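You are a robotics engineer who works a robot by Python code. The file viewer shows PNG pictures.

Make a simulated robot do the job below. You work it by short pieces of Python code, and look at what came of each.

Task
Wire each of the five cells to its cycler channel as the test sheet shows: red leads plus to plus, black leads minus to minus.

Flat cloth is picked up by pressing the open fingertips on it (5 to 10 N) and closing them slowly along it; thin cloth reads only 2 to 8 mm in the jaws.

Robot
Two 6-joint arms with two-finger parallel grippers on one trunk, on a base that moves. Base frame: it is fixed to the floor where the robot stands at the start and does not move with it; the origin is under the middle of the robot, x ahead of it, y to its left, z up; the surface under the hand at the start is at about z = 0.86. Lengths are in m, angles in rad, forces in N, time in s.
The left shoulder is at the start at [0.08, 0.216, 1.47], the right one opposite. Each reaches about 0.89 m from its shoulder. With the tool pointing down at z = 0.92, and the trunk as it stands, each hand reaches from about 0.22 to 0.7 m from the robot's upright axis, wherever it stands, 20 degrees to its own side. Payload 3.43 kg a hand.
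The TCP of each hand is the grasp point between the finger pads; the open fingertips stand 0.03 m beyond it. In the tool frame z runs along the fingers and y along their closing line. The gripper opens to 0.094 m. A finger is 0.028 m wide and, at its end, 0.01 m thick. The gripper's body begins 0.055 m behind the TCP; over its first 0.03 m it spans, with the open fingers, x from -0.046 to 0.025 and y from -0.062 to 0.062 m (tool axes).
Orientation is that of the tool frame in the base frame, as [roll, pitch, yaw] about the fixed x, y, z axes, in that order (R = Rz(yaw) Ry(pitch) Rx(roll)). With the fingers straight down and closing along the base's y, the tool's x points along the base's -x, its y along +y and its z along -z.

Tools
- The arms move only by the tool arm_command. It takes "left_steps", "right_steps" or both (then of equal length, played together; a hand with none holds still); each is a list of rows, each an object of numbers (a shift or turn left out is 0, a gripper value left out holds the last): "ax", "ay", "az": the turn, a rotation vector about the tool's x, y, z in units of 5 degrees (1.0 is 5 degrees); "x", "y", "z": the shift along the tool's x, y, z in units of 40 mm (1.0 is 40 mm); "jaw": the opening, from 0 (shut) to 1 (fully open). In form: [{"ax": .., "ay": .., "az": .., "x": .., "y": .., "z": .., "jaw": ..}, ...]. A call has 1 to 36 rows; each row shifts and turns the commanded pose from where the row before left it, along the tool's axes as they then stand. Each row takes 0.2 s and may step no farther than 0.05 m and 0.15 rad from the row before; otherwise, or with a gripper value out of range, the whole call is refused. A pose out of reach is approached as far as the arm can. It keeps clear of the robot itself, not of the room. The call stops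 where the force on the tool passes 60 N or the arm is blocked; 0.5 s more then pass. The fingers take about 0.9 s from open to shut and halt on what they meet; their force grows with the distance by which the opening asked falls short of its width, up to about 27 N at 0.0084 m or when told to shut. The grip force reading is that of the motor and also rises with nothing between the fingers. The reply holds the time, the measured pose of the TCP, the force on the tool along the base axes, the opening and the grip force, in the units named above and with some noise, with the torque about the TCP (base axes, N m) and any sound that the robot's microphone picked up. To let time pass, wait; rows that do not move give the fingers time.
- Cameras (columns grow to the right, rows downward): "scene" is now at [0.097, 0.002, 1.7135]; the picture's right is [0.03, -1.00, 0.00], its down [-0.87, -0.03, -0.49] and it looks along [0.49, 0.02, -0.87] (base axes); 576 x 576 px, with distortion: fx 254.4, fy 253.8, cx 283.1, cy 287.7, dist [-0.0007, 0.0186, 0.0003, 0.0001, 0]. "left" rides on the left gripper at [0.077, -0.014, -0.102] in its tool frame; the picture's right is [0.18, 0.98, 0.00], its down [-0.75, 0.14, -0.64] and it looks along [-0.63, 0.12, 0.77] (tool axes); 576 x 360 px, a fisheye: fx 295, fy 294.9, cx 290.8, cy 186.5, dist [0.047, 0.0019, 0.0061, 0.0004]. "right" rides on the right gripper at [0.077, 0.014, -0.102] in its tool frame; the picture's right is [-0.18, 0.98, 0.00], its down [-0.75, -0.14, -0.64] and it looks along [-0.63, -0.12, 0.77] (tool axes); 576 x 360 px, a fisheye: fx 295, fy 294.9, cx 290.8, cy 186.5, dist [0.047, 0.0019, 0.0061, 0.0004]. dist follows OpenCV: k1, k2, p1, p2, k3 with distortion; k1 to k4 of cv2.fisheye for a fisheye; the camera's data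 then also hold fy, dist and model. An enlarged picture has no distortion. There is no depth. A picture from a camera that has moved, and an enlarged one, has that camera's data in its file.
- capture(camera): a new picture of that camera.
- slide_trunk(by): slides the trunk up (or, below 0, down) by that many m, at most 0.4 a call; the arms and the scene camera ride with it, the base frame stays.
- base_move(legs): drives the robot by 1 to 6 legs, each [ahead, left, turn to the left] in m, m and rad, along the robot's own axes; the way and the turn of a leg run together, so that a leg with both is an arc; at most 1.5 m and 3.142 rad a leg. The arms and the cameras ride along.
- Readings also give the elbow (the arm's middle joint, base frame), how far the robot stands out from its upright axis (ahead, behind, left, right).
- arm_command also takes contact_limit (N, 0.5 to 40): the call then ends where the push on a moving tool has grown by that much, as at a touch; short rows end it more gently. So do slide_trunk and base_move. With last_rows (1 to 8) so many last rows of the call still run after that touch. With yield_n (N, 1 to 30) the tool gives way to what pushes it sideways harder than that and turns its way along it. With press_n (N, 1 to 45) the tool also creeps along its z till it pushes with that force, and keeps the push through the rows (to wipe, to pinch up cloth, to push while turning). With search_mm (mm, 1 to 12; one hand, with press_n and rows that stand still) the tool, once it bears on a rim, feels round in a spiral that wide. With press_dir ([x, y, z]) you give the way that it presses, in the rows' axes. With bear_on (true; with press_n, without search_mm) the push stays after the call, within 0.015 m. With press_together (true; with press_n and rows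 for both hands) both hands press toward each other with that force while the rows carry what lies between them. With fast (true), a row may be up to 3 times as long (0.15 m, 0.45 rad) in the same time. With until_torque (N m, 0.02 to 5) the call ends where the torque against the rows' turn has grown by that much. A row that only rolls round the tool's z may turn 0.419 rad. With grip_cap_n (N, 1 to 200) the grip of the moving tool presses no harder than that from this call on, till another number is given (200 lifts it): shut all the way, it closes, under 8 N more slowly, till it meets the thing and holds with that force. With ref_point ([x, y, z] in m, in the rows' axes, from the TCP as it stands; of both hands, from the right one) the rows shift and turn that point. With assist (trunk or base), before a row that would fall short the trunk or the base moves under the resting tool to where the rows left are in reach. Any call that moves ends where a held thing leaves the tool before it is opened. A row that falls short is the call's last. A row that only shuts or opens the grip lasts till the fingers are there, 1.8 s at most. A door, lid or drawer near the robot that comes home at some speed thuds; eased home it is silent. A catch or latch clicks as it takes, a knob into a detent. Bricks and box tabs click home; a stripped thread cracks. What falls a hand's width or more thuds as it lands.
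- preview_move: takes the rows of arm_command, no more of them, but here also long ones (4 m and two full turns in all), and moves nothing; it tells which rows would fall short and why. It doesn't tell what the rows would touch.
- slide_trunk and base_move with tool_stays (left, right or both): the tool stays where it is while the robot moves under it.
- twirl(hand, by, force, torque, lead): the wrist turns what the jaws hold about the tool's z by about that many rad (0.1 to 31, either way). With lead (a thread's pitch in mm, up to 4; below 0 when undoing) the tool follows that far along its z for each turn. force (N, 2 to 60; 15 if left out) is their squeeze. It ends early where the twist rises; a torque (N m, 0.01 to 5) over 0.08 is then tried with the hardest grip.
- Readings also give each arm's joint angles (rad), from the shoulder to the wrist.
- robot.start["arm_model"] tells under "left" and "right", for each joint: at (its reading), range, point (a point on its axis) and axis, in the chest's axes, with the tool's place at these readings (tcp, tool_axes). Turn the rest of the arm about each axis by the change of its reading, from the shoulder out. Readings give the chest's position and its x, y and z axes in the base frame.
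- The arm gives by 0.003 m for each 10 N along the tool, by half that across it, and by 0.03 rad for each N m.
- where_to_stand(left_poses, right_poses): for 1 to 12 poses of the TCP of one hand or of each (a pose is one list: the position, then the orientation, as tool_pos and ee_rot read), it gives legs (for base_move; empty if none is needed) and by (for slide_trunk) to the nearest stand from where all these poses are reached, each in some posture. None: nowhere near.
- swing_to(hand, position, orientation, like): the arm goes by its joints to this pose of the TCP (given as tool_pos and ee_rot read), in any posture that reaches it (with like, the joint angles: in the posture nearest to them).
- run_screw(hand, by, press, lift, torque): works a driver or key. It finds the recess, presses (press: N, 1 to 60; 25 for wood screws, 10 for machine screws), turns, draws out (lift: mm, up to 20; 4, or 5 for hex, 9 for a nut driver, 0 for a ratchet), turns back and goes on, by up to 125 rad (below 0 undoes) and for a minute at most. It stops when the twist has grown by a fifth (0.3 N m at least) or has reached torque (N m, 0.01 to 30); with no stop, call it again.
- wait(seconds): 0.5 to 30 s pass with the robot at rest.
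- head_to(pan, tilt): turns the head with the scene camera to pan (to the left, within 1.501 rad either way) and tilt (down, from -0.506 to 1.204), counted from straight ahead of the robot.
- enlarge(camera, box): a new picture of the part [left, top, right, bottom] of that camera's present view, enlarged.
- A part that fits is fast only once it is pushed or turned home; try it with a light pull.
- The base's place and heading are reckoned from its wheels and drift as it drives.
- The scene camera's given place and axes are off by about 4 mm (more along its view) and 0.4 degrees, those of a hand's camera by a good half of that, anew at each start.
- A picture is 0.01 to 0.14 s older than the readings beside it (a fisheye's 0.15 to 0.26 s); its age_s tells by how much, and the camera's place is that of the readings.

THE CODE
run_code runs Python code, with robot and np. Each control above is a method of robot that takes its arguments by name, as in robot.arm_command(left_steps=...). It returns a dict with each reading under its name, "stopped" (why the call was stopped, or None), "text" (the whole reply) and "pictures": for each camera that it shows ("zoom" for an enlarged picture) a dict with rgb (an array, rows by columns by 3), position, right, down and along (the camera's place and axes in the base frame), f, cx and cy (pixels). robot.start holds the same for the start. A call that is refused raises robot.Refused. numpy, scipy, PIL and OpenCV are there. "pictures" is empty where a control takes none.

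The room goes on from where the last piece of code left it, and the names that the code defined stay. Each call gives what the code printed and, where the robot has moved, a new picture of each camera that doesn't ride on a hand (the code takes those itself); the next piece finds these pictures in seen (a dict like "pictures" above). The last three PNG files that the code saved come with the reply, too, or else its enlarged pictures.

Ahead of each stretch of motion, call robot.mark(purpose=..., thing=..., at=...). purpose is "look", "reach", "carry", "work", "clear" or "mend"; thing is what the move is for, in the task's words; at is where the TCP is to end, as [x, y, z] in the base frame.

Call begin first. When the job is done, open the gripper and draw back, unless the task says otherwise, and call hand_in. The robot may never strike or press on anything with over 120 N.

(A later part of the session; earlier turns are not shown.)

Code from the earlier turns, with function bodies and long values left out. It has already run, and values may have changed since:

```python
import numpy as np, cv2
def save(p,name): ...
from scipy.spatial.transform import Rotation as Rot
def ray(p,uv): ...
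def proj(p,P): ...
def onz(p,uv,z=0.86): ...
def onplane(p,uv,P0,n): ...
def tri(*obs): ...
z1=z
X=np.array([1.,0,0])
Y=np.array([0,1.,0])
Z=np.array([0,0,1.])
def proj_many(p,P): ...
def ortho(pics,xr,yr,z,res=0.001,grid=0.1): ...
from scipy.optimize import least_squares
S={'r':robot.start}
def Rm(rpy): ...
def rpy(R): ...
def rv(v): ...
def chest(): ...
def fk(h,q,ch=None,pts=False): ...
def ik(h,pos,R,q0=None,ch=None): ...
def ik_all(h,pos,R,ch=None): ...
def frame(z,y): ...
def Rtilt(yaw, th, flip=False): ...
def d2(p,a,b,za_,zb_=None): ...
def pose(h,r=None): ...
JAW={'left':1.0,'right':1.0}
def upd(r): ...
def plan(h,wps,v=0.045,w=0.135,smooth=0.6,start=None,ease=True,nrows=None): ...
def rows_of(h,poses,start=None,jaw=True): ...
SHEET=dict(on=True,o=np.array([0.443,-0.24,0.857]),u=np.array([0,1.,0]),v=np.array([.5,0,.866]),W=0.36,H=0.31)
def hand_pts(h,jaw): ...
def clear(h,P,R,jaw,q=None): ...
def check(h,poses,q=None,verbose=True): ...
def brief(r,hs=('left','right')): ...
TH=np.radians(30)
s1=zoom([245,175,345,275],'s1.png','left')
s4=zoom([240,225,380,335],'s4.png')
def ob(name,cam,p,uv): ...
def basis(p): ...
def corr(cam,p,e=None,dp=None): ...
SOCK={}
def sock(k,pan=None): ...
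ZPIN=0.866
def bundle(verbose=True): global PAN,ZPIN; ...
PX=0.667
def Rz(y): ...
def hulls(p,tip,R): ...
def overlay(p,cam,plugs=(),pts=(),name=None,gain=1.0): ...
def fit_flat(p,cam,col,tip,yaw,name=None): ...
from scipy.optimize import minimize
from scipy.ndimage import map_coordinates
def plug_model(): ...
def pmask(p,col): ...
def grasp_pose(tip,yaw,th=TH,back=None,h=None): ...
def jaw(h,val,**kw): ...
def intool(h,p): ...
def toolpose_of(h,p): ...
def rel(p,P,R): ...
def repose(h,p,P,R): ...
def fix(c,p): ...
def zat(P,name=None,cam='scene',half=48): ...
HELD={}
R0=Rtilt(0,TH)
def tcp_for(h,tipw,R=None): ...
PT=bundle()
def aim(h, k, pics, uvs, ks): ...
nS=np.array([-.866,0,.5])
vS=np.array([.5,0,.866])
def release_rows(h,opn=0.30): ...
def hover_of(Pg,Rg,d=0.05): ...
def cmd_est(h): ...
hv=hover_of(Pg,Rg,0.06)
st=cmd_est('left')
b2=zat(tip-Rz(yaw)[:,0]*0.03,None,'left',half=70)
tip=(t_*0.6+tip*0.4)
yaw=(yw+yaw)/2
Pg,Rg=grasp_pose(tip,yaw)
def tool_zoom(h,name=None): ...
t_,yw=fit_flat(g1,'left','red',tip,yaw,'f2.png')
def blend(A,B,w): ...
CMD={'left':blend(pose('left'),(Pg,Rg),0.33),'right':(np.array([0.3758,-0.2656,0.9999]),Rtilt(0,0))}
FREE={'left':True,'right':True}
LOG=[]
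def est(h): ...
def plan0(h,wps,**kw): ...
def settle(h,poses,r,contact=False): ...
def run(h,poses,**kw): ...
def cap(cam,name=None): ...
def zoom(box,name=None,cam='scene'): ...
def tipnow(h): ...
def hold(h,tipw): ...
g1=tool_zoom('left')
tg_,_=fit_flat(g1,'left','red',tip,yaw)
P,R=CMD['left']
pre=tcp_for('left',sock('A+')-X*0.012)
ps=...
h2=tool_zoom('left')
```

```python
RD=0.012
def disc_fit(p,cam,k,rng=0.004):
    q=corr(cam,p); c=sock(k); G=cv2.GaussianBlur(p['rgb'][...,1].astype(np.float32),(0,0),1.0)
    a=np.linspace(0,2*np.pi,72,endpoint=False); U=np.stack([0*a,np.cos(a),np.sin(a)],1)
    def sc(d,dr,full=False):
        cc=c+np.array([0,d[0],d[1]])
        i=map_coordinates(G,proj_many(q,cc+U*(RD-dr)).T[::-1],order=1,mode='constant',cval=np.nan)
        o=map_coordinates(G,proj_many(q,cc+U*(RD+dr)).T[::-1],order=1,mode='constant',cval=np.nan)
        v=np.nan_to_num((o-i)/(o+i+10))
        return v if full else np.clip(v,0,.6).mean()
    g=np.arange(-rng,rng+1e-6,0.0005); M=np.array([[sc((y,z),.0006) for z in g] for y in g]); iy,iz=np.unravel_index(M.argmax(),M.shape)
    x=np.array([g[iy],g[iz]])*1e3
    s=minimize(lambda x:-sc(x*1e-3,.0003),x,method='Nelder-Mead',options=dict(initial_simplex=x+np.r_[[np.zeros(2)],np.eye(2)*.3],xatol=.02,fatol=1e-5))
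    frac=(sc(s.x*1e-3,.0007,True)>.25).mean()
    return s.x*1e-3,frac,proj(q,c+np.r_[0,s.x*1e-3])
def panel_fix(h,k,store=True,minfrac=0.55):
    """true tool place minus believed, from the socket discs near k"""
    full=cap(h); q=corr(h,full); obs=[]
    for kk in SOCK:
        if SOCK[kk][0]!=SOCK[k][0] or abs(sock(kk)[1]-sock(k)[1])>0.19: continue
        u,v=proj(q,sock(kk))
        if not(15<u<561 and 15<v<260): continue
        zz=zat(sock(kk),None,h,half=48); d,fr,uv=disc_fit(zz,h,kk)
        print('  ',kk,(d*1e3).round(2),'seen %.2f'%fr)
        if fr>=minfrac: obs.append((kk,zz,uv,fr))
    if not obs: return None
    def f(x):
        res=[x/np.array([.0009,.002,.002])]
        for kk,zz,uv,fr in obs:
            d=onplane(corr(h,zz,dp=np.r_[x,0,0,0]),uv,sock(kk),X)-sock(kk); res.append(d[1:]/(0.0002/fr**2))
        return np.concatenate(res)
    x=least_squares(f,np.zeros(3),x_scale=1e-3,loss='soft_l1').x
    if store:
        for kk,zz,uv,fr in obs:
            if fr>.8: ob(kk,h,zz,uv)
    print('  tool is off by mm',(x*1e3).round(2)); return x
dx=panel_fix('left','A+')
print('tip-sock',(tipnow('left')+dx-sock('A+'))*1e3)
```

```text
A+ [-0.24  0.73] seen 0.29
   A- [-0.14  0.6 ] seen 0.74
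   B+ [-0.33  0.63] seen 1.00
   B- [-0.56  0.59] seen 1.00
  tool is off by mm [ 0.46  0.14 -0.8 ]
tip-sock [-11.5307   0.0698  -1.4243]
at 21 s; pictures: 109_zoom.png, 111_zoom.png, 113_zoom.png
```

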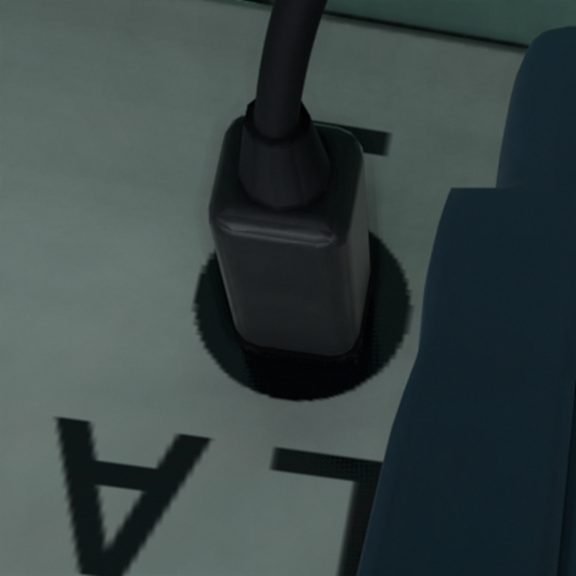

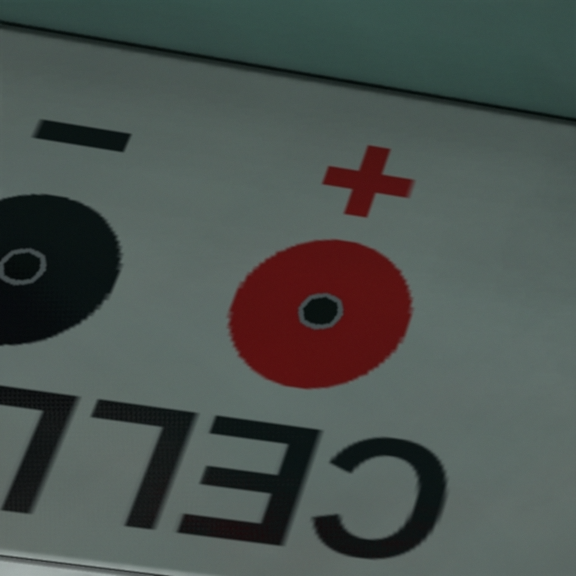

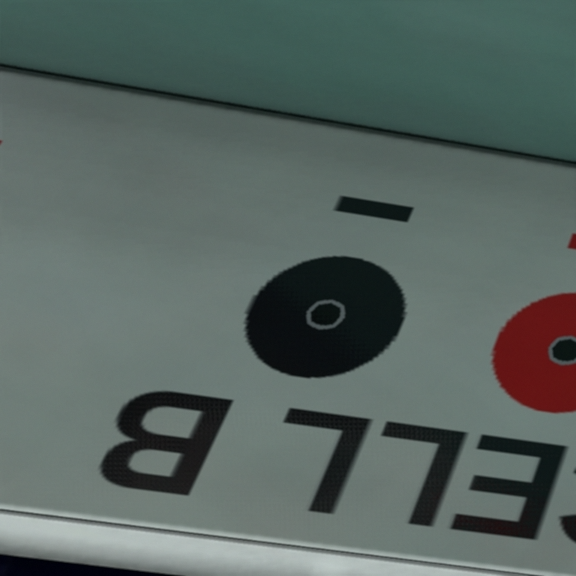

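```python
def insert(h,k,dx,depth=0.0195,limit=20,Ri=None):
    Pc,Rc=CMD[h]; tipt=tipnow(h)+dx; e=sock(k)-tipt
    robot.mark(purpose='work',thing='push plug into socket '+k,at=(Pc+e+X*0.014).tolist())
    a=Pc+np.array([0,e[1],e[2]]); xs=[e[0]-0.005,e[0]]+list(e[0]+np.linspace(0,depth,5)[1:])
    ps=[(a+X*x,Rc,JAW[h]) for x in xs]
    start=CMD[h]; r=upd(robot.arm_command(**{h+'_steps':rows_of(h,ps,start)},contact_limit=limit)); brief(r,(h,))
    CMD[h]=(a,Rc); settle(h,ps,r,True); FREE[h]=False
    print('  tip-sock mm',((tipnow(h)-sock(k))*1e3).round(1))
    return r
r=insert('left','A+',dx)
h2=tool_zoom('left'); overlay(h2,'left',[(tipnow('left'),est('left')[1]@R0.T)],[sock('A+')],'h2.png',gain=1.5);
```

```text
left p [0.6354 0.3652 0.928 ] rpy [179.8  29.2 179.9] F [-10.9, 0.1, 0.6] T [0.0, 0.24, 0.0] gap 0.0129 grip 27.0
t 22.7 stopped None ["left joints allow a turn about the tool's z of: [2.618, -3.316]", 'heard: snap']
  err mm [-4.6 -0.4 -1. ] deg [ 0.14  0.76 -0.01]
  tip-sock mm [14.1 -0.4 -0.4]
at 23 s; pictures: scene, h2.png
```

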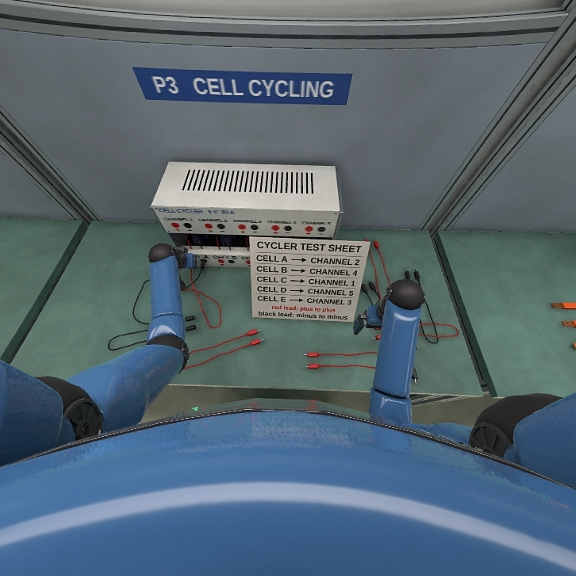

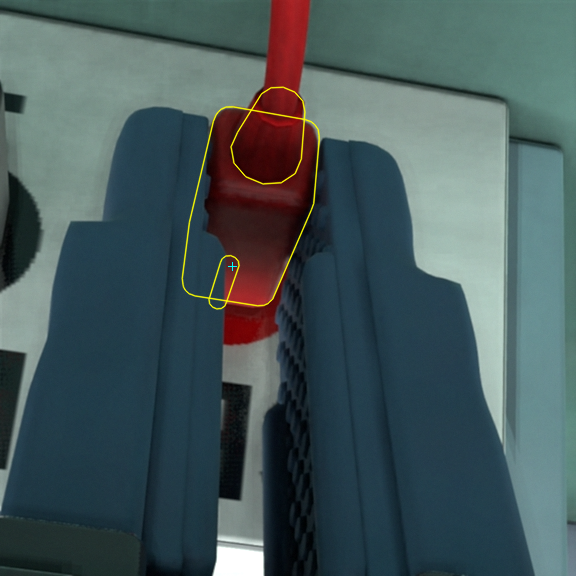

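```python
Pc,Rc=CMD['left']
r=run('left',[(Pc+X*0.003,Rc,0)],contact_limit=10); FREE['left']=False
print((tipnow('left')-sock('A+'))*1e3)
h2=tool_zoom('left'); overlay(h2,'left',[(tipnow('left'),est('left')[1]@R0.T)],[sock('A+')],'h2.png',gain=1.5);
```

```text
left p [0.6355 0.3651 0.9281] rpy [179.8  29.1 179.9] F [-15.3, 1.0, 1.5] T [0.06, 0.24, 0.02] gap 0.0129 grip 26.5
t 23.6 stopped None ["left joints allow a turn about the tool's z of: [2.618, -3.316]"]
  err mm [-7.5 -0.5 -0.9] deg [0.14 0.87 0.05]
[14.1214 -0.4831 -0.4073]
at 24 s; pictures: scene, h2.png
```

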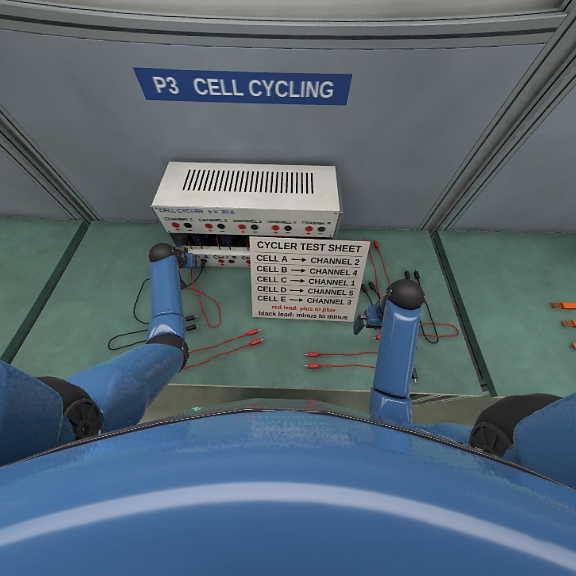

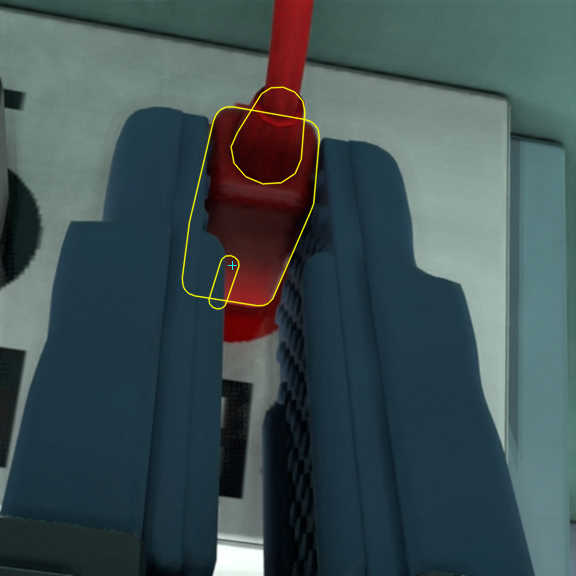

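```python
sc=cap('scene'); q=corr('scene',sc)
zz=zoom([20,200,180,360],'t1.png'); zq=corr('scene',zz)
print('cycler top rear',onz(corr('scene',z1),(68,29),1.175),onz(corr('scene',z1),(468,38),1.175),'front',onplane(corr('scene',z1),(26,135),[0.668,0,0],X))
print('bench left edge',onz(q,(82,221),0.86),onz(q,(5,368),0.86),'rear',onz(q,(120,223),0.86))
s4q=corr('scene',s4)
P0=PT['ar1']; print('plane pts',[PT['ar%d'%i] for i in range(4)])
for uv in [(38,110),(537,130),(51,441),(468,461)]: print(onplane(s4q,uv,P0,nS))
print('rib',[onz(corr('left',s1),uv,0.864) for uv in [(78,180),(105,240),(408,272)]])
```

```text
cycler top rear [0.8727 0.4083 1.175 ] [ 0.875  -0.1493  1.175 ] front [0.668  0.4091 1.1719]
bench left edge [0.8912 0.9217 0.86  ] [0.255  0.8845 0.86  ] rear [0.8872 0.7524 0.86  ]
plane pts [array([ 0.4889, -0.0573,  0.9396]), array([ 0.5068, -0.0595,  0.9745]), array([ 0.5259, -0.0592,  1.0063]), array([ 0.5444, -0.0595,  1.0384])]
[0.597  0.1149 1.1307]
[ 0.5949 -0.242   1.1271]
[0.4493 0.1175 0.875 ]
[ 0.4459 -0.2409  0.8691]
rib [array([0.4534, 0.1129, 0.864 ]), array([0.4639, 0.0348, 0.864 ]), array([0.5764, 0.0438, 0.864 ])]
at 24 s; pictures: t1.png
```

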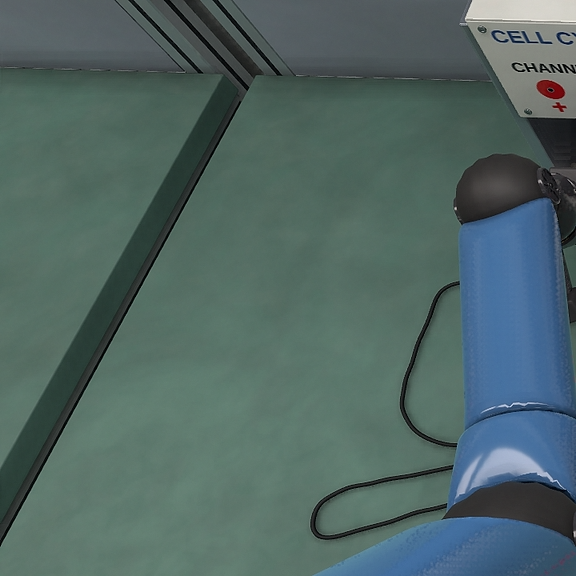

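```python
print(onz(zq,(256,76),0.86),onz(zq,(0,545),0.86),onz(zq,(400,400),0.862),onz(zq,(312,520),0.862))
C0=np.array([0.446,0.117,0.860])   # front left bottom corner of the stand
def sheet_pts():
    P=[]
    for y in np.linspace(0,-0.358,7):
        for s in np.linspace(0,0.305,5): P.append(np.array([0,y,0.004])+vS*s)
        for x in (0,0.1,0.198): P.append([x,y,0])
    return np.array(P)
SP=sheet_pts()
def sheet_grip(a,s,depth=0.035):
    zt_=-Y*np.cos(np.radians(a))+vS*np.sin(np.radians(a))
    P=np.array([0.5068,0.117-depth,0.9745])-nS*0.002+vS*(s-0.128)
    return P,frame(zt_,-nS)
def with_sheet(G,c,psi):
    return np.array(c)+Rz(psi)@(G[0]-C0),Rz(psi)@G[1]
for a in (-30,-15,0,15):
  for s in (0.18,0.24):
    G=sheet_grip(a,s); q,e=ik('left',*G); out=[]
    for c,psi in [((0.42,0.117,0.93),0),((0.40,0.40,0.95),10),((0.40,0.58,0.95),45),((0.47,0.63,0.93),80),((0.49,0.64,0.86),90)]:
        q,e=ik('left',*with_sheet(G,c,np.radians(psi)),q); out.append((round(e,3),q[[3,4,5]].round(1).tolist()))
    print(a,s,G[0],out)
```

```text
[0.8945 0.8775 0.86  ] [0.3028 0.8776 0.86  ] [0.4613 0.553  0.862 ] [0.3359 0.5956 0.862 ]
-30 0.18 [0.5345 0.082  1.0185] [(0.0, [1.4, 1.2, -2.0]), (0.081, [1.2, 1.1, -2.0]), (0.014, [0.2, 0.9, -1.9]), (0.014, [0.2, 1.1, -1.4]), (0.028, [0.2, 1.2, -1.2])]
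-30 0.24 [0.5645 0.082  1.0705] [(0.005, [1.4, 1.2, -2.0]), (0.084, [1.3, 1.2, -2.0]), (0.02, [0.2, 1.0, -1.9]), (0.019, [0.2, 1.1, -1.4]), (0.028, [0.2, 1.2, -1.2])]
-15 0.18 [0.5345 0.082  1.0185] [(0.0, [1.4, 1.4, -1.9]), (0.058, [1.2, 1.4, -2.0]), (0.015, [0.2, 1.2, -1.8]), (0.009, [0.2, 1.4, -1.3]), (0.026, [0.2, 1.5, -1.1])]
-15 0.24 [0.5645 0.082  1.0705] [(0.0, [1.4, 1.4, -1.9]), (0.055, [1.2, 1.4, -2.0]), (0.019, [0.2, 1.2, -1.8]), (0.011, [0.2, 1.4, -1.4]), (0.022, [0.2, 1.5, -1.1])]
0 0.18 [0.5345 0.082  1.0185] [(0.0, [1.3, 1.6, -1.7]), (0.035, [1.1, 1.5, -2.0]), (0.016, [0.2, 1.4, -1.8]), (0.009, [0.2, 1.7, -1.3]), (0.03, [0.2, 1.8, -1.1])]
0 0.24 [0.5645 0.082  1.0705] [(0.0, [1.4, 1.6, -1.7]), (0.028, [1.1, 1.6, -2.0]), (0.017, [0.2, 1.5, -1.8]), (0.008, [0.2, 1.7, -1.3]), (0.023, [0.2, 1.8, -1.1])]
15 0.18 [0.5345 0.082  1.0185] [(0.0, [1.3, 1.8, -1.6]), (0.014, [1.0, 1.7, -2.0]), (0.018, [0.2, 1.7, -1.8]), (0.014, [0.2, 2.0, -1.3]), (0.039, [0.2, 2.1, -1.1])]
15 0.24 [0.5645 0.082  1.0705] [(0.0, [1.3, 1.8, -1.6]), (0.002, [1.0, 1.8, -2.0]), (0.015, [0.2, 1.7, -1.8]), (0.009, [0.2, 2.0, -1.3]), (0.03, [0.2, 2.1, -1.1])]
at 24 s; pictures: none, as the robot has not moved
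```

```python
def release(h,opn=0.28):
    P,R=pose(h); Pc,Rc=CMD[h]; F=S['r'][h+'_force'][0]
    a=Pc+X*(F*0.00046-0.0005)
    robot.mark(purpose='clear',thing='plug, now seated',at=(a-X*0.05+Z*0.05).tolist())
    r=upd(robot.arm_command(**{h+'_steps':rows_of(h,[(a,Rc,opn),(a,Rc,opn)],CMD[h])})); JAW[h]=opn; CMD[h]=(a,Rc); FREE[h]=True
    print('released: F',r[h+'_force'],'gap',r[h+'_finger_gap'],'off',((pose(h)[0]-a)*1e3).round(1),[l for l in r['text'].split('\n') if 'heard' in l])
    return r
def away(h):
    P,R=CMD[h]; return [(P-X*0.012+Z*0.014,R),(P-X*0.04+Z*0.05,R)]
G=sheet_grip(0,0.2); print(G)
release('left')
b1=tool_zoom('left','b1.png')
robot.mark(purpose='reach',thing='test sheet, which blocks the sockets',at=G[0].tolist())
pre=G[0]+Y*0.10
ps=plan0('left',away('left')+[(np.array([0.55,0.27,1.03]),blend((0,R0),(0,G[1]),0.7)[1],0.45),(pre,G[1],0.45)])
e,w,q=check('left',ps)
if e<1e-3:
    r=run('left',ps); b2=cap('left','b2.png'); b3=zat(G[0],'b3.png',half=70)
```

```text
(array([0.5445, 0.082 , 1.0359]), array([[-0.5  ,  0.866,  0.   ],
       [-0.   ,  0.   , -1.   ],
       [-0.866, -0.5  ,  0.   ]]))
released: F [-0.1, -0.4, -0.9] gap 0.0267 off [ 0.5 -0.5 -0.8] []
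left 15 rows; ik err 0.0000 dq 0.17 {'table': (0.052, 0), 'cycler': (0.018, 0), 'sheet': (0.038, 14)} q [ 0.35  0.49  0.    0.77  1.46 -1.9  -1.37]
left p [0.5457 0.1802 1.0369] rpy [-90.3  59.9 179.9] F [-0.9, 0.2, -0.2] T [-0.03, 0.01, -0.02] gap 0.0419 grip 0.0
t 28.0 stopped None ["left joints allow a turn about the tool's z of: [1.571, -4.363]"]
  err mm [ 1.2 -1.8  1. ] deg [0.15 0.07 0.17]
at 28 s; pictures: scene, b1.png, b2.png, b3.png
```

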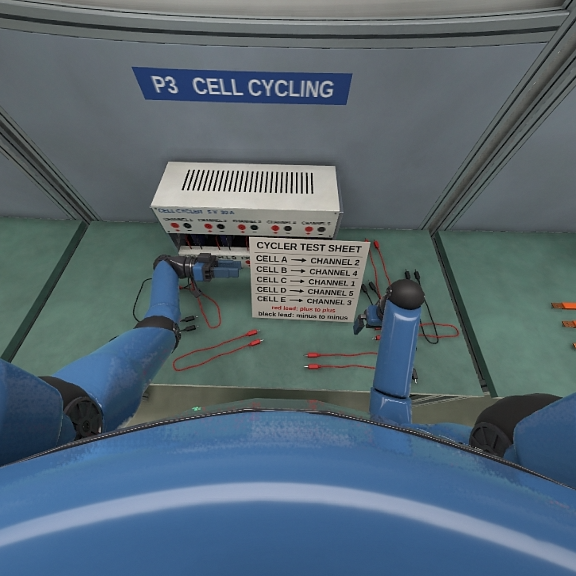

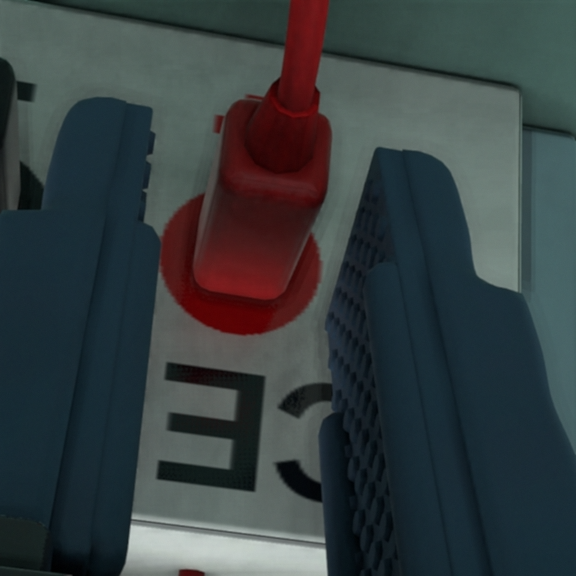

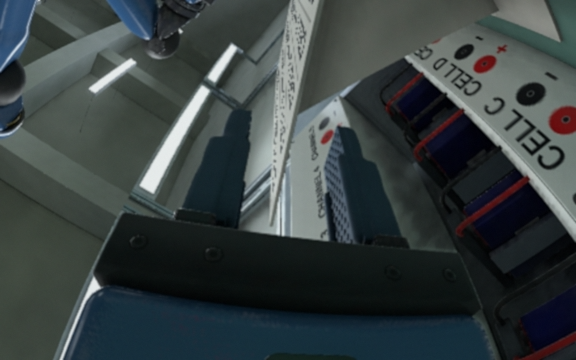

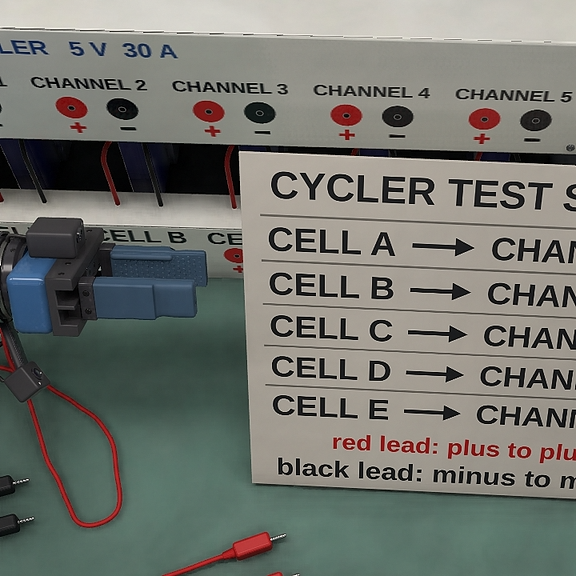

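```python
e1=zoom([230,0,470,240],'e1.png','left'); e2=zoom([400,0,576,176],'e2.png','left')
```

```text
at 28 s; pictures: e1.png, e2.png
```

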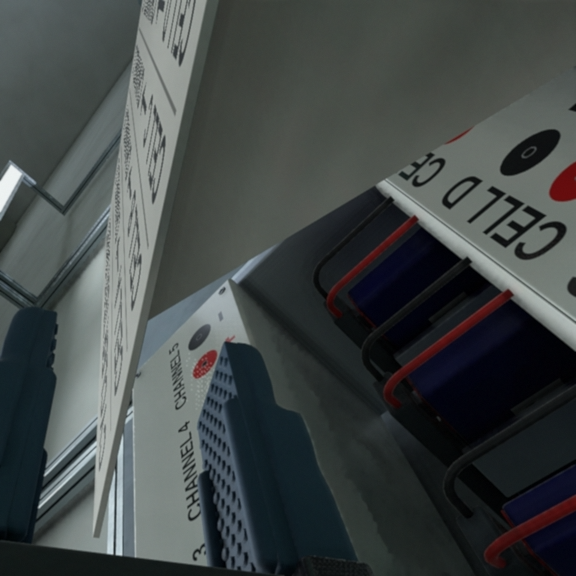

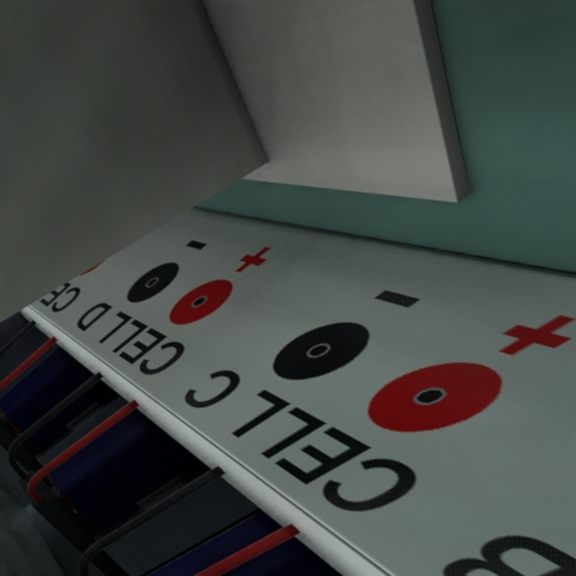

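```python
q1=corr('left',e1); q2=corr('left',e2); P,R=est('left')
rb=onz(q2,(269,162),0.864); print('rib foot',rb,'foot corner',onz(q2,(459,201),0.864),onz(q2,(470,192),0.860))
for p,uv in ((q2,(0,322)),(q1,(380,183)),(q1,(150,320))): print('rib edge',onplane(p,uv,rb,Y))
for uv in [(206,0),(218,0),(135,310),(148,316),(93,535),(99,538)]:
    W=onplane(q1,uv,[0,0.117,0],Y); print(uv,W,'tool',R.T@(W-P))
for k,uv in zip(('C+','C-','D+','D-'),[(430,396),(319,350),(199,301),(153,282)]): print(k,proj(q2,sock(k)),uv); ob(k,'left',e2,uv)
```

```text
rib foot [0.6328 0.0421 0.864 ] foot corner [0.6434 0.1129 0.864 ] [0.645  0.1106 0.86  ]
rib edge [0.6025 0.0421 0.9678]
rib edge [0.6061 0.0421 0.9571]
rib edge [0.5762 0.0421 1.0603]
(206, 0) [0.5073 0.117  0.9666] tool [0.0794 0.002  0.064 ]
(218, 0) [0.5094 0.117  0.9648] tool [0.08   0.0047 0.064 ]
(135, 310) [0.5446 0.117  1.0347] tool [0.0018 0.0002 0.0639]
(148, 316) [0.5491 0.117  1.0335] tool [0.0006 0.0047 0.064 ]
(93, 535) [0.599  0.117  1.1255] tool [-0.104   0.0019  0.0639]
(99, 538) [0.6022 0.117  1.1253] tool [-0.1054  0.0047  0.0639]
C+ [445.7017 398.1486] (430, 396)
C- [331.6956 351.7747] (319, 350)
D+ [210.1685 302.3414] (199, 301)
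D- [162.0091 282.7517] (153, 282)
at 28 s; pictures: none, as the robot has not moved
```

```python
Gp=G[0]+G[1][:,1]*0.0022+np.array([0,0.0,0])
robot.mark(purpose='reach',thing='test sheet, which blocks the sockets',at=Gp.tolist())
r=run('left',plan0('left',[(Gp+Y*0.06,G[1]),(Gp,G[1])],v=0.03))
r=jaw('left',0)
e3=cap('left','e3.png'); e4=zat(Gp,'e4.png',half=70)
```

```text
left p [0.5458 0.0824 1.0336] rpy [-90.6  60.  179.6] F [0.0, 0.2, 0.3] T [-0.03, 0.01, 0.03] gap 0.0419 grip 0.0
t 29.5 stopped None ["left joints allow a turn about the tool's z of: [1.571, -4.189]"]
  err mm [-0.6  0.4 -1.2] deg [0.32 0.01 0.18]
left p [0.546  0.0827 1.0334] rpy [-90.2  59.9 179.8] F [-1.1, 0.1, 1.0] T [-0.04, -0.02, 0.02] gap 0.0073 grip 27.0
t 30.7 stopped None ["left joints allow a turn about the tool's z of: [1.571, -4.189]"]
at 31 s; pictures: scene, e3.png, e4.png
```

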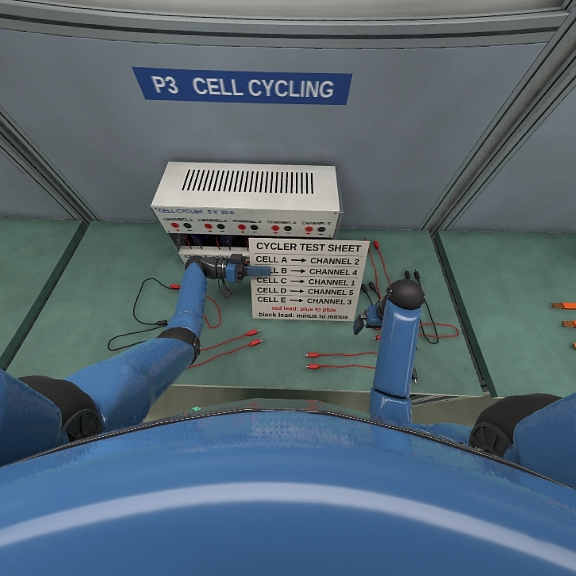

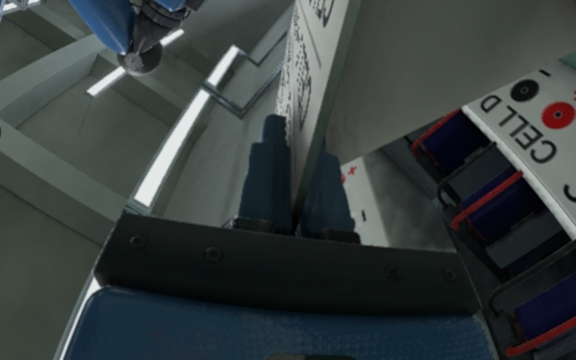

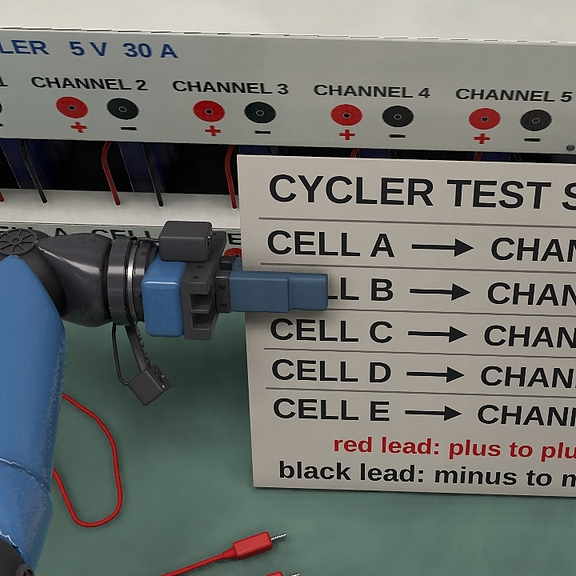

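```python
GRIP0=(CMD['left'][0].copy(),CMD['left'][1].copy()); print(GRIP0)
robot.mark(purpose='carry',thing='test sheet, out of the way',at=[0.525,0.73,1.036])
P,R=CMD['left']
r=run('left',plan0('left',[(P+np.array([-0.015,0,0.03]),R),(P+np.array([-0.03,0.0,0.07]),R)],v=0.018),contact_limit=20)
print(r['text'])
e5=zoom([200,200,400,360],'e5.png')
```

```text
(array([0.5463, 0.0821, 1.0345]), array([[-0.5   ,  0.866 ,  0.0008],
       [ 0.0008,  0.0014, -1.    ],
       [-0.866 , -0.5   , -0.0014]]))
left p [0.5169 0.0817 1.1032] rpy [-90.6  60.  179.6] F [-0.2, -0.2, -3.2] T [0.35, -0.02, 0.0] gap 0.0073 grip 27.1
t 34.1 stopped None ["left joints allow a turn about the tool's z of: [1.92, -4.014]"]
  err mm [ 0.6 -0.4 -1.3] deg [0.21 0.01 0.08]
time_s: 34.1
left_tool_pos: [0.5169, 0.0817, 1.1032]
left_ee_rot: [-1.581, 1.047, 3.135]
left_force: [-0.2, -0.2, -3.2]
left_wrist_torque: [0.35, -0.02, 0.0]
left_finger_gap: 0.0073
left_gripper_force: 27.1
left_joint angles: [0.162, 0.241, 0.0, 1.377, 1.573, -1.731, -1.0]
left_elbow: [0.2025, 0.237, 1.1278]
right_tool_pos: [0.3759, -0.2661, 0.9996]
right_ee_rot: [3.141, -0.001, -3.14]
right_force: [0.6, -0.2, -0.7]
right_wrist_torque: [-0.01, -0.02, 0.0]
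right_finger_gap: 0.0941
right_gripper_force: 0.2
right_joint angles: [0.168, -0.112, 0.0, 2.115, 0.0, -2.004, -0.168]
right_elbow: [0.0753, -0.2169, 1.1068]
left joints allow a turn about the tool's z of: [1.92, -4.014]
trunk travel left (down, up): [-0.801, 0.039]
robot x, y, heading: [-0.0001, -0.0004, 0.002]
stands out: [0.571, 0.332, 0.328, 0.328]
chest position: [0.0001, 0.0009, 1.4691]
chest axes: [[1.0, 0.0, -0.0003], [0.0, 1.0, 0.0], [0.0003, 0.0, 1.0]]
head pan, tilt: [0.031, 1.056]
at 34 s; pictures: scene, e5.png
```

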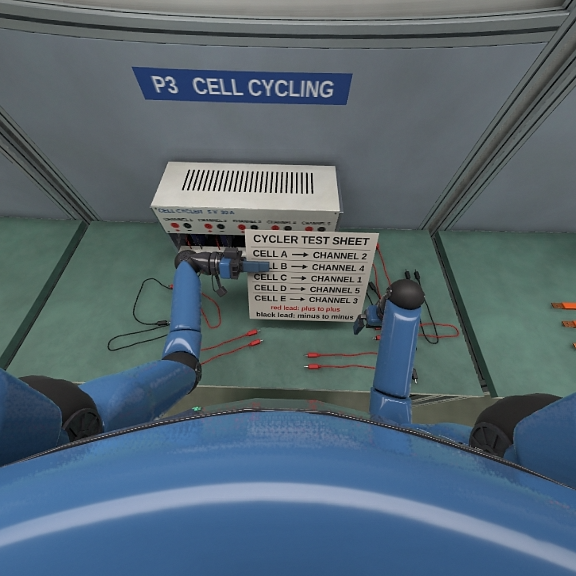

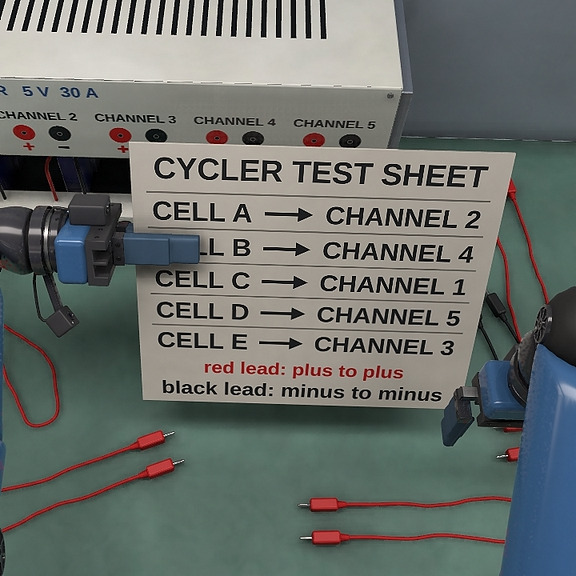

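```python
GS=(GRIP0[0]+np.array([0.002,0,0]),GRIP0[1])
SHEET['on']=False
def sheet_at(P,R):
    Rr=R@GS[1].T; return P+(SP+C0-GS[0])@Rr.T
def sheet_clear(P,R):
    W=sheet_at(P,R); d=np.maximum(np.maximum(np.array([PX,-0.16,0])-W,W-np.array([0.9,0.42,1.175])),0)
    return np.linalg.norm(d,axis=1).min(),0.885-W[:,0].max(),0.877-W[:,1].max()
cp,cR=chest()
for psi in (70,80,90,100):
    for c in [(0.50,0.60),(0.50,0.62),(0.47,0.62),(0.52,0.58),(0.45,0.63)]:
        P,R=with_sheet(GS,(*c,0.86),np.radians(psi))
        o=[]
        for dz in (0,-0.05,-0.1):
            q,e=ik('left',P,R,[1.1,.7,0,.4,1.7,-1.3,-1.3],(cp+Z*dz,cR)); o.append((round(e,3),round(q[3],2)))
        print(psi,c,P.round(3),o,np.round(sheet_clear(P,R),3))
for bx in (0.04,0.06,0.08):
  for y in (0.117,0.2):
    P,R=with_sheet(GS,(0.675,y,1.175),0); q,e=ik('left',P,R,None,(cp+X*bx,cR)); print('top',bx,y,round(e,3),q.round(2))
```

```text
70 (0.5, 0.6) [0.568 0.684 1.034] [(0.048, np.float64(0.22)), (0.028, np.float64(0.22)), (0.01, np.float64(0.22))] [ 0.058 -0.019  0.091]
70 (0.5, 0.62) [0.568 0.704 1.034] [(0.058, np.float64(0.22)), (0.039, np.float64(0.22)), (0.021, np.float64(0.22))] [ 0.078 -0.019  0.071]
70 (0.47, 0.62) [0.538 0.704 1.034] [(0.05, np.float64(0.22)), (0.03, np.float64(0.22)), (0.013, np.float64(0.22))] [0.078 0.011 0.071]
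70 (0.52, 0.58) [0.588 0.664 1.034] [(0.044, np.float64(0.22)), (0.024, np.float64(0.22)), (0.006, np.float64(0.22))] [ 0.038 -0.039  0.111]
70 (0.45, 0.63) [0.518 0.714 1.034] [(0.05, np.float64(0.22)), (0.031, np.float64(0.22)), (0.013, np.float64(0.22))] [0.088 0.031 0.061]
80 (0.5, 0.6) [0.552 0.695 1.034] [(0.029, np.float64(0.22)), (0.009, np.float64(0.22)), (0.0, np.float64(0.63))] [ 0.118 -0.002  0.082]
80 (0.5, 0.62) [0.552 0.715 1.034] [(0.04, np.float64(0.22)), (0.019, np.float64(0.22)), (0.001, np.float64(0.22))] [ 0.138 -0.002  0.062]
80 (0.47, 0.62) [0.522 0.715 1.034] [(0.032, np.float64(0.22)), (0.012, np.float64(0.22)), (0.0, np.float64(0.56))] [0.138 0.028 0.062]
80 (0.52, 0.58) [0.572 0.675 1.034] [(0.025, np.float64(0.22)), (0.004, np.float64(0.22)), (0.0, np.float64(0.71))] [ 0.098 -0.022  0.102]
80 (0.45, 0.63) [0.502 0.725 1.034] [(0.033, np.float64(0.22)), (0.012, np.float64(0.22)), (0.0, np.float64(0.54))] [0.148 0.048 0.052]
90 (0.5, 0.6) [0.535 0.702 1.034] [(0.01, np.float64(0.22)), (0.0, np.float64(0.65)), (0.0, np.float64(0.94))] [0.18  0.027 0.079]
90 (0.5, 0.62) [0.535 0.722 1.034] [(0.02, np.float64(0.22)), (0.0, np.float64(0.34)), (0.0, np.float64(0.8))] [0.2   0.027 0.059]
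90 (0.47, 0.62) [0.505 0.722 1.034] [(0.013, np.float64(0.22)), (0.0, np.float64(0.59)), (0.0, np.float64(0.9))] [0.2   0.057 0.059]
90 (0.52, 0.58) [0.555 0.682 1.034] [(0.006, np.float64(0.22)), (0.0, np.float64(0.73)), (0.0, np.float64(0.99))] [0.16  0.007 0.099]
90 (0.45, 0.63) [0.485 0.732 1.034] [(0.014, np.float64(0.22)), (0.0, np.float64(0.57)), (0.0, np.float64(0.89))] [0.21  0.077 0.049]
100 (0.5, 0.6) [0.517 0.707 1.034] [(0.0, np.float64(0.61)), (0.0, np.float64(0.94)), (0.0, np.float64(1.15))] [0.207 0.032 0.02 ]
100 (0.5, 0.62) [0.517 0.727 1.034] [(0.001, np.float64(0.22)), (0.0, np.float64(0.81)), (0.0, np.float64(1.05))] [ 0.226  0.032 -0.   ]
100 (0.47, 0.62) [0.487 0.727 1.034] [(0.0, np.float64(0.54)), (0.0, np.float64(0.9)), (0.0, np.float64(1.12))] [ 0.232  0.062 -0.   ]
100 (0.52, 0.58) [0.537 0.687 1.034] [(0.0, np.float64(0.69)), (0.0, np.float64(0.99)), (0.0, np.float64(1.19))] [0.183 0.012 0.04 ]
100 (0.45, 0.63) [0.467 0.737 1.034] [(0.0, np.float64(0.51)), (0.0, np.float64(0.89)), (0.0, np.float64(1.11))] [ 0.244  0.082 -0.01 ]
top 0.04 0.117 0.0 [ 0.11  1.11  0.    0.6   1.58 -1.68 -0.91]
top 0.04 0.2 0.001 [ 0.23  1.29  0.    0.22  1.56 -1.8  -1.11]
top 0.06 0.117 0.0 [ 0.11  1.    0.    0.83  1.6  -1.68 -0.79]
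top 0.06 0.2 0.0 [ 0.24  1.08  0.    0.67  1.61 -1.8  -0.86]
top 0.08 0.117 0.0 [ 0.11  0.92  0.    1.    1.61 -1.68 -0.7 ]
top 0.08 0.2 0.0 [ 0.24  0.98  0.    0.88  1.64 -1.8  -0.76]
at 34 s; pictures: none, as the robot has not moved
```

```python
def feas(c,psi,q0):
    P,R=with_sheet(GS,c,np.radians(psi)); q,e=ik('left',P,R,q0); cl=sheet_clear(P,R)
    return e<1e-3 and q[3]>0.45 and q[5]>-1.96 and cl[0]>0.03 and cl[1]>0.02,q,cl
for zc_ in (0.95,1.05,1.21):
  for psi in (20,40,60,80):
    row=[]
    for cx in (0.26,0.32,0.38,0.44):
        ys=[cy for cy in (0.1,0.2,0.3,0.4,0.45,0.5,0.55,0.6) if feas((cx,cy,zc_),psi,[.7,.5,0,.9,1.6,-1.7,-1.2])[0]]
        row.append((cx,ys))
    print(zc_,psi,row)
```

```text
0.95 20 [(0.26, [0.1, 0.2]), (0.32, [0.1, 0.2]), (0.38, []), (0.44, [])]
0.95 40 [(0.26, []), (0.32, []), (0.38, []), (0.44, [])]
0.95 60 [(0.26, [0.5, 0.55, 0.6]), (0.32, [0.6]), (0.38, []), (0.44, [])]
0.95 80 [(0.26, [0.4, 0.45, 0.5, 0.55, 0.6]), (0.32, [0.55, 0.6]), (0.38, [0.55, 0.6]), (0.44, [0.55, 0.6])]
1.05 20 [(0.26, [0.1, 0.2]), (0.32, [0.1, 0.2, 0.3]), (0.38, []), (0.44, [])]
1.05 40 [(0.26, []), (0.32, []), (0.38, []), (0.44, [])]
1.05 60 [(0.26, [0.5, 0.55, 0.6]), (0.32, [0.6]), (0.38, []), (0.44, [])]
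1.05 80 [(0.26, [0.4, 0.45, 0.5, 0.55, 0.6]), (0.32, [0.55, 0.6]), (0.38, [0.55, 0.6]), (0.44, [0.55, 0.6])]
1.21 20 [(0.26, [0.2, 0.3]), (0.32, [0.1, 0.2, 0.3]), (0.38, [0.1, 0.2, 0.3, 0.4]), (0.44, [0.1, 0.2, 0.3, 0.4])]
1.21 40 [(0.26, [0.3, 0.4, 0.45]), (0.32, [0.2, 0.3, 0.4, 0.45, 0.5]), (0.38, [0.1, 0.2, 0.3, 0.4, 0.45, 0.5, 0.55]), (0.44, [0.1, 0.2, 0.3, 0.4, 0.45, 0.5, 0.55, 0.6])]
1.21 60 [(0.26, [0.3, 0.4, 0.45, 0.5, 0.55, 0.6]), (0.32, [0.3, 0.4, 0.45, 0.5, 0.55, 0.6]), (0.38, [0.2, 0.3, 0.4, 0.45, 0.5, 0.55, 0.6]), (0.44, [0.1, 0.2, 0.3, 0.4, 0.45, 0.5, 0.55, 0.6])]
1.21 80 [(0.26, [0.4, 0.45, 0.5, 0.55, 0.6]), (0.32, [0.4, 0.45, 0.5, 0.55, 0.6]), (0.38, [0.3, 0.4, 0.45, 0.5, 0.55, 0.6]), (0.44, [0.3, 0.4, 0.45, 0.5, 0.55, 0.6])]
at 34 s; pictures: none, as the robot has not moved
```

```python
SW=[((0.41,0.13,1.15),3),((0.41,0.22,1.225),20),((0.42,0.42,1.23),52),((0.44,0.57,1.17),82),((0.49,0.59,1.00),98),((0.497,0.59,0.875),100)]
wps=[with_sheet(GS,c,np.radians(p)) for c,p in SW]
ps=plan0('left',wps,v=0.038,w=0.11)
e,w,q=check('left',ps); cl=np.array([sheet_clear(P,R) for P,R,j in ps]); print(len(ps),cl.min(0),cl.argmin(0))
print(robot.preview_move(left_steps=rows_of('left',ps,CMD['left']))['text'])
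```

```text
left 31 rows; ik err 0.0000 dq 0.17 {'table': (0.101, 30), 'cycler': (0.074, 0)} q [ 1.09  0.49  0.    0.82  1.77 -0.94 -1.37]
31 [0.0059 0.0354 0.0298] [ 7 30 30]
every row is in reach
at 34 s; pictures: scene
```

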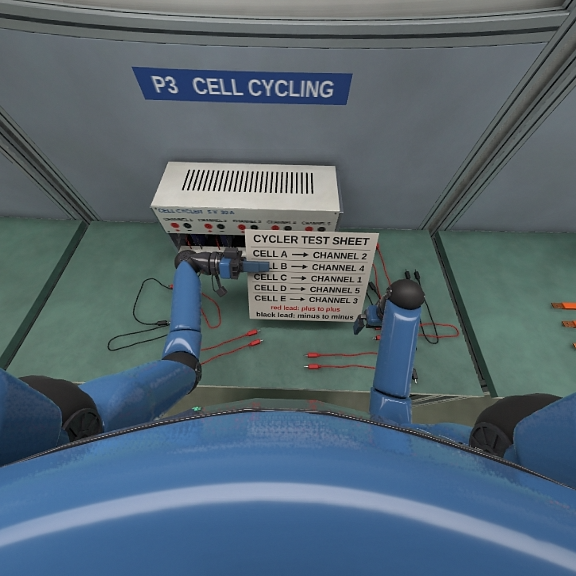

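```python
def other_pts(h):
    P,R=pose(h); W=hand_pts(h,JAW[h])@R.T+P; J=fk(h,S['r'][h+'_joint angles'],pts=True)[2]
    A=np.array([J[3]+(J[5]-J[3])*t for t in np.linspace(0,1,10)]); return np.r_[W,A],np.r_[np.zeros(len(W)),np.full(10,.055)]
def sheet_pts():
    P=[]
    for y in np.linspace(0,-0.358,19):
        for s in np.linspace(0,0.305,13): P.append(np.array([0,y,0.004])+vS*s)
        for x in np.linspace(0,0.198,6): P.append([x,y,0])
    return np.array(P)
SP=sheet_pts(); OW,OR=other_pts('right')
def vs_other(P,R): 
    W=sheet_at(P,R); return (np.linalg.norm(W[:,None]-OW[None],axis=2)-OR).min()
SW=[((0.425,0.19,0.98),0),((0.425,0.21,1.16),0),((0.42,0.25,1.245),8),((0.42,0.42,1.25),50),((0.44,0.58,1.19),82),((0.49,0.59,1.00),98),((0.497,0.59,0.875),100)]
wps=[with_sheet(GS,c,np.radians(p)) for c,p in SW]
ps=plan0('left',wps,v=0.04,w=0.115)
e,w,q=check('left',ps); cl=np.array([[*sheet_clear(P,R),vs_other(P,R)] for P,R,j in ps]); print(len(ps),cl.min(0),cl.argmin(0)); print(cl[:12].round(3))
```

```text
left 30 rows; ik err 0.0000 dq 0.19 {'table': (0.101, 29), 'cycler': (0.064, 2)} q [ 1.09  0.49  0.    0.82  1.77 -0.94 -1.37]
30 [0.0323 0.0354 0.0298 0.0354] [ 7 29 29  1]
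[[0.052 0.27  0.744 0.037]
 [0.048 0.266 0.712 0.035]
 [0.045 0.263 0.689 0.046]
 [0.044 0.262 0.682 0.044]
 [0.044 0.262 0.677 0.047]
 [0.044 0.262 0.673 0.051]
 [0.042 0.26  0.666 0.063]
 [0.032 0.249 0.647 0.089]
 [0.044 0.232 0.62  0.112]
 [0.065 0.211 0.588 0.145]
 [0.071 0.182 0.543 0.192]
 [0.072 0.152 0.494 0.245]]
at 34 s; pictures: none, as the robot has not moved
```

```python
robot.mark(purpose='carry',thing='test sheet, out of the way',at=with_sheet(GS,(0.497,0.59,0.86),np.radians(100))[0].tolist())
r=run('left',ps)
e5=zoom([0,150,200,350],'e5.png')
e6=zoom([140,170,380,410],'e6.png')
```

```text
left p [0.514  0.6967 1.0477] rpy [-90.4  60.  -80. ] F [-0.6, 0.5, -2.4] T [-0.03, 0.34, -0.01] gap 0.0073 grip 27.2
t 41.3 stopped None ["left joints allow a turn about the tool's z of: [1.571, -4.363]"]
  err mm [ 0.4 -0.1 -1.8] deg [0.03 0.1  0.22]
at 41 s; pictures: scene, e5.png, e6.png
```

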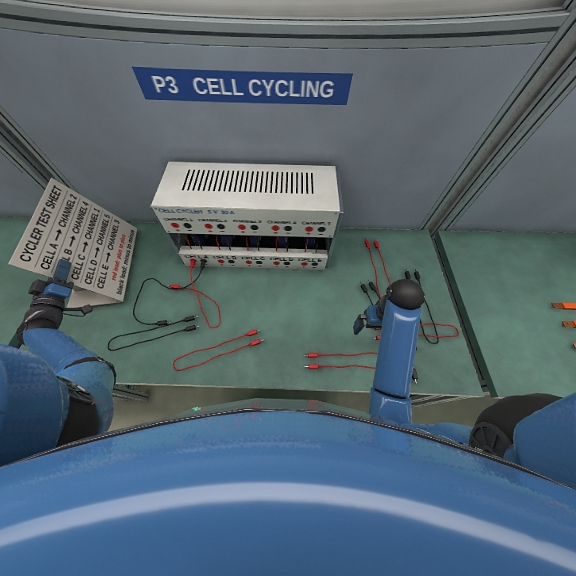

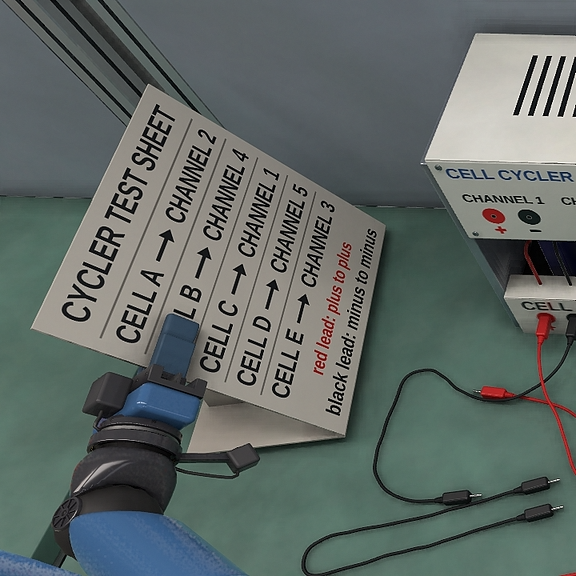

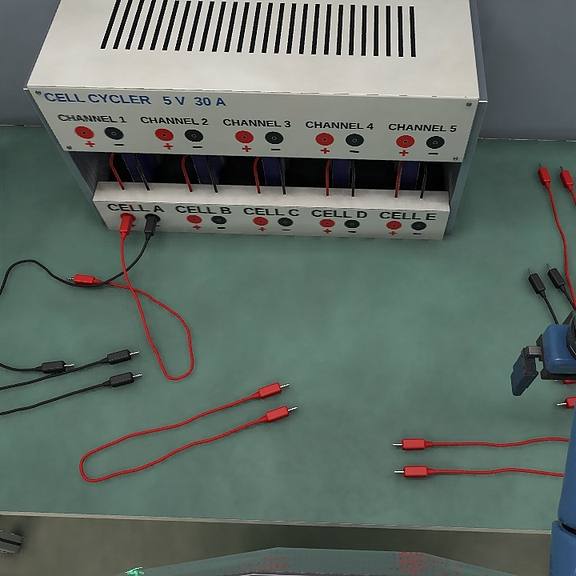

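```python
P,R=CMD['left']
r=run('left',plan0('left',[(P-Z*0.0155,R)],nrows=3),contact_limit=5)
PARK=(CMD['left'][0].copy(),CMD['left'][1].copy()); print(PARK)
robot.mark(purpose='clear',thing='test sheet, parked',at=(PARK[0]-PARK[1][:,2]*0.09).tolist())
r=jaw('left',0.35)
m1=zat([0.40,0.38,0.867],'m1.png',half=40); m2=zat([0.39,0.1,0.867],'m2.png',half=40); m3=zat([0.55,0.40,0.867],'m3.png',half=40)
```

```text
left p [0.5121 0.6952 1.0343] rpy [-89.3  60.1 -79.2] F [-0.1, 0.5, -1.1] T [-0.02, -0.24, 0.19] gap 0.0073 grip 27.0
t 42.5 stopped None ["left joints allow a turn about the tool's z of: [1.571, -4.363]"]
  err mm [-1.6 -1.6  0.8] deg [ 0.18 -0.45  0.08]
(array([0.5133, 0.6964, 1.0337]), array([[ 0.088 , -0.1521,  0.9844],
       [-0.4917,  0.8529,  0.1757],
       [-0.8663, -0.4995,  0.0002]]))
left p [0.5147 0.6957 1.033 ] rpy [-90.3  60.1 -80. ] F [1.2, 0.7, 1.0] T [0.04, 0.04, 0.02] gap 0.0335 grip 0.0
t 43.9 stopped None ["left joints allow a turn about the tool's z of: [1.396, -4.363]"]
at 44 s; pictures: scene, m1.png, m2.png, m3.png
```

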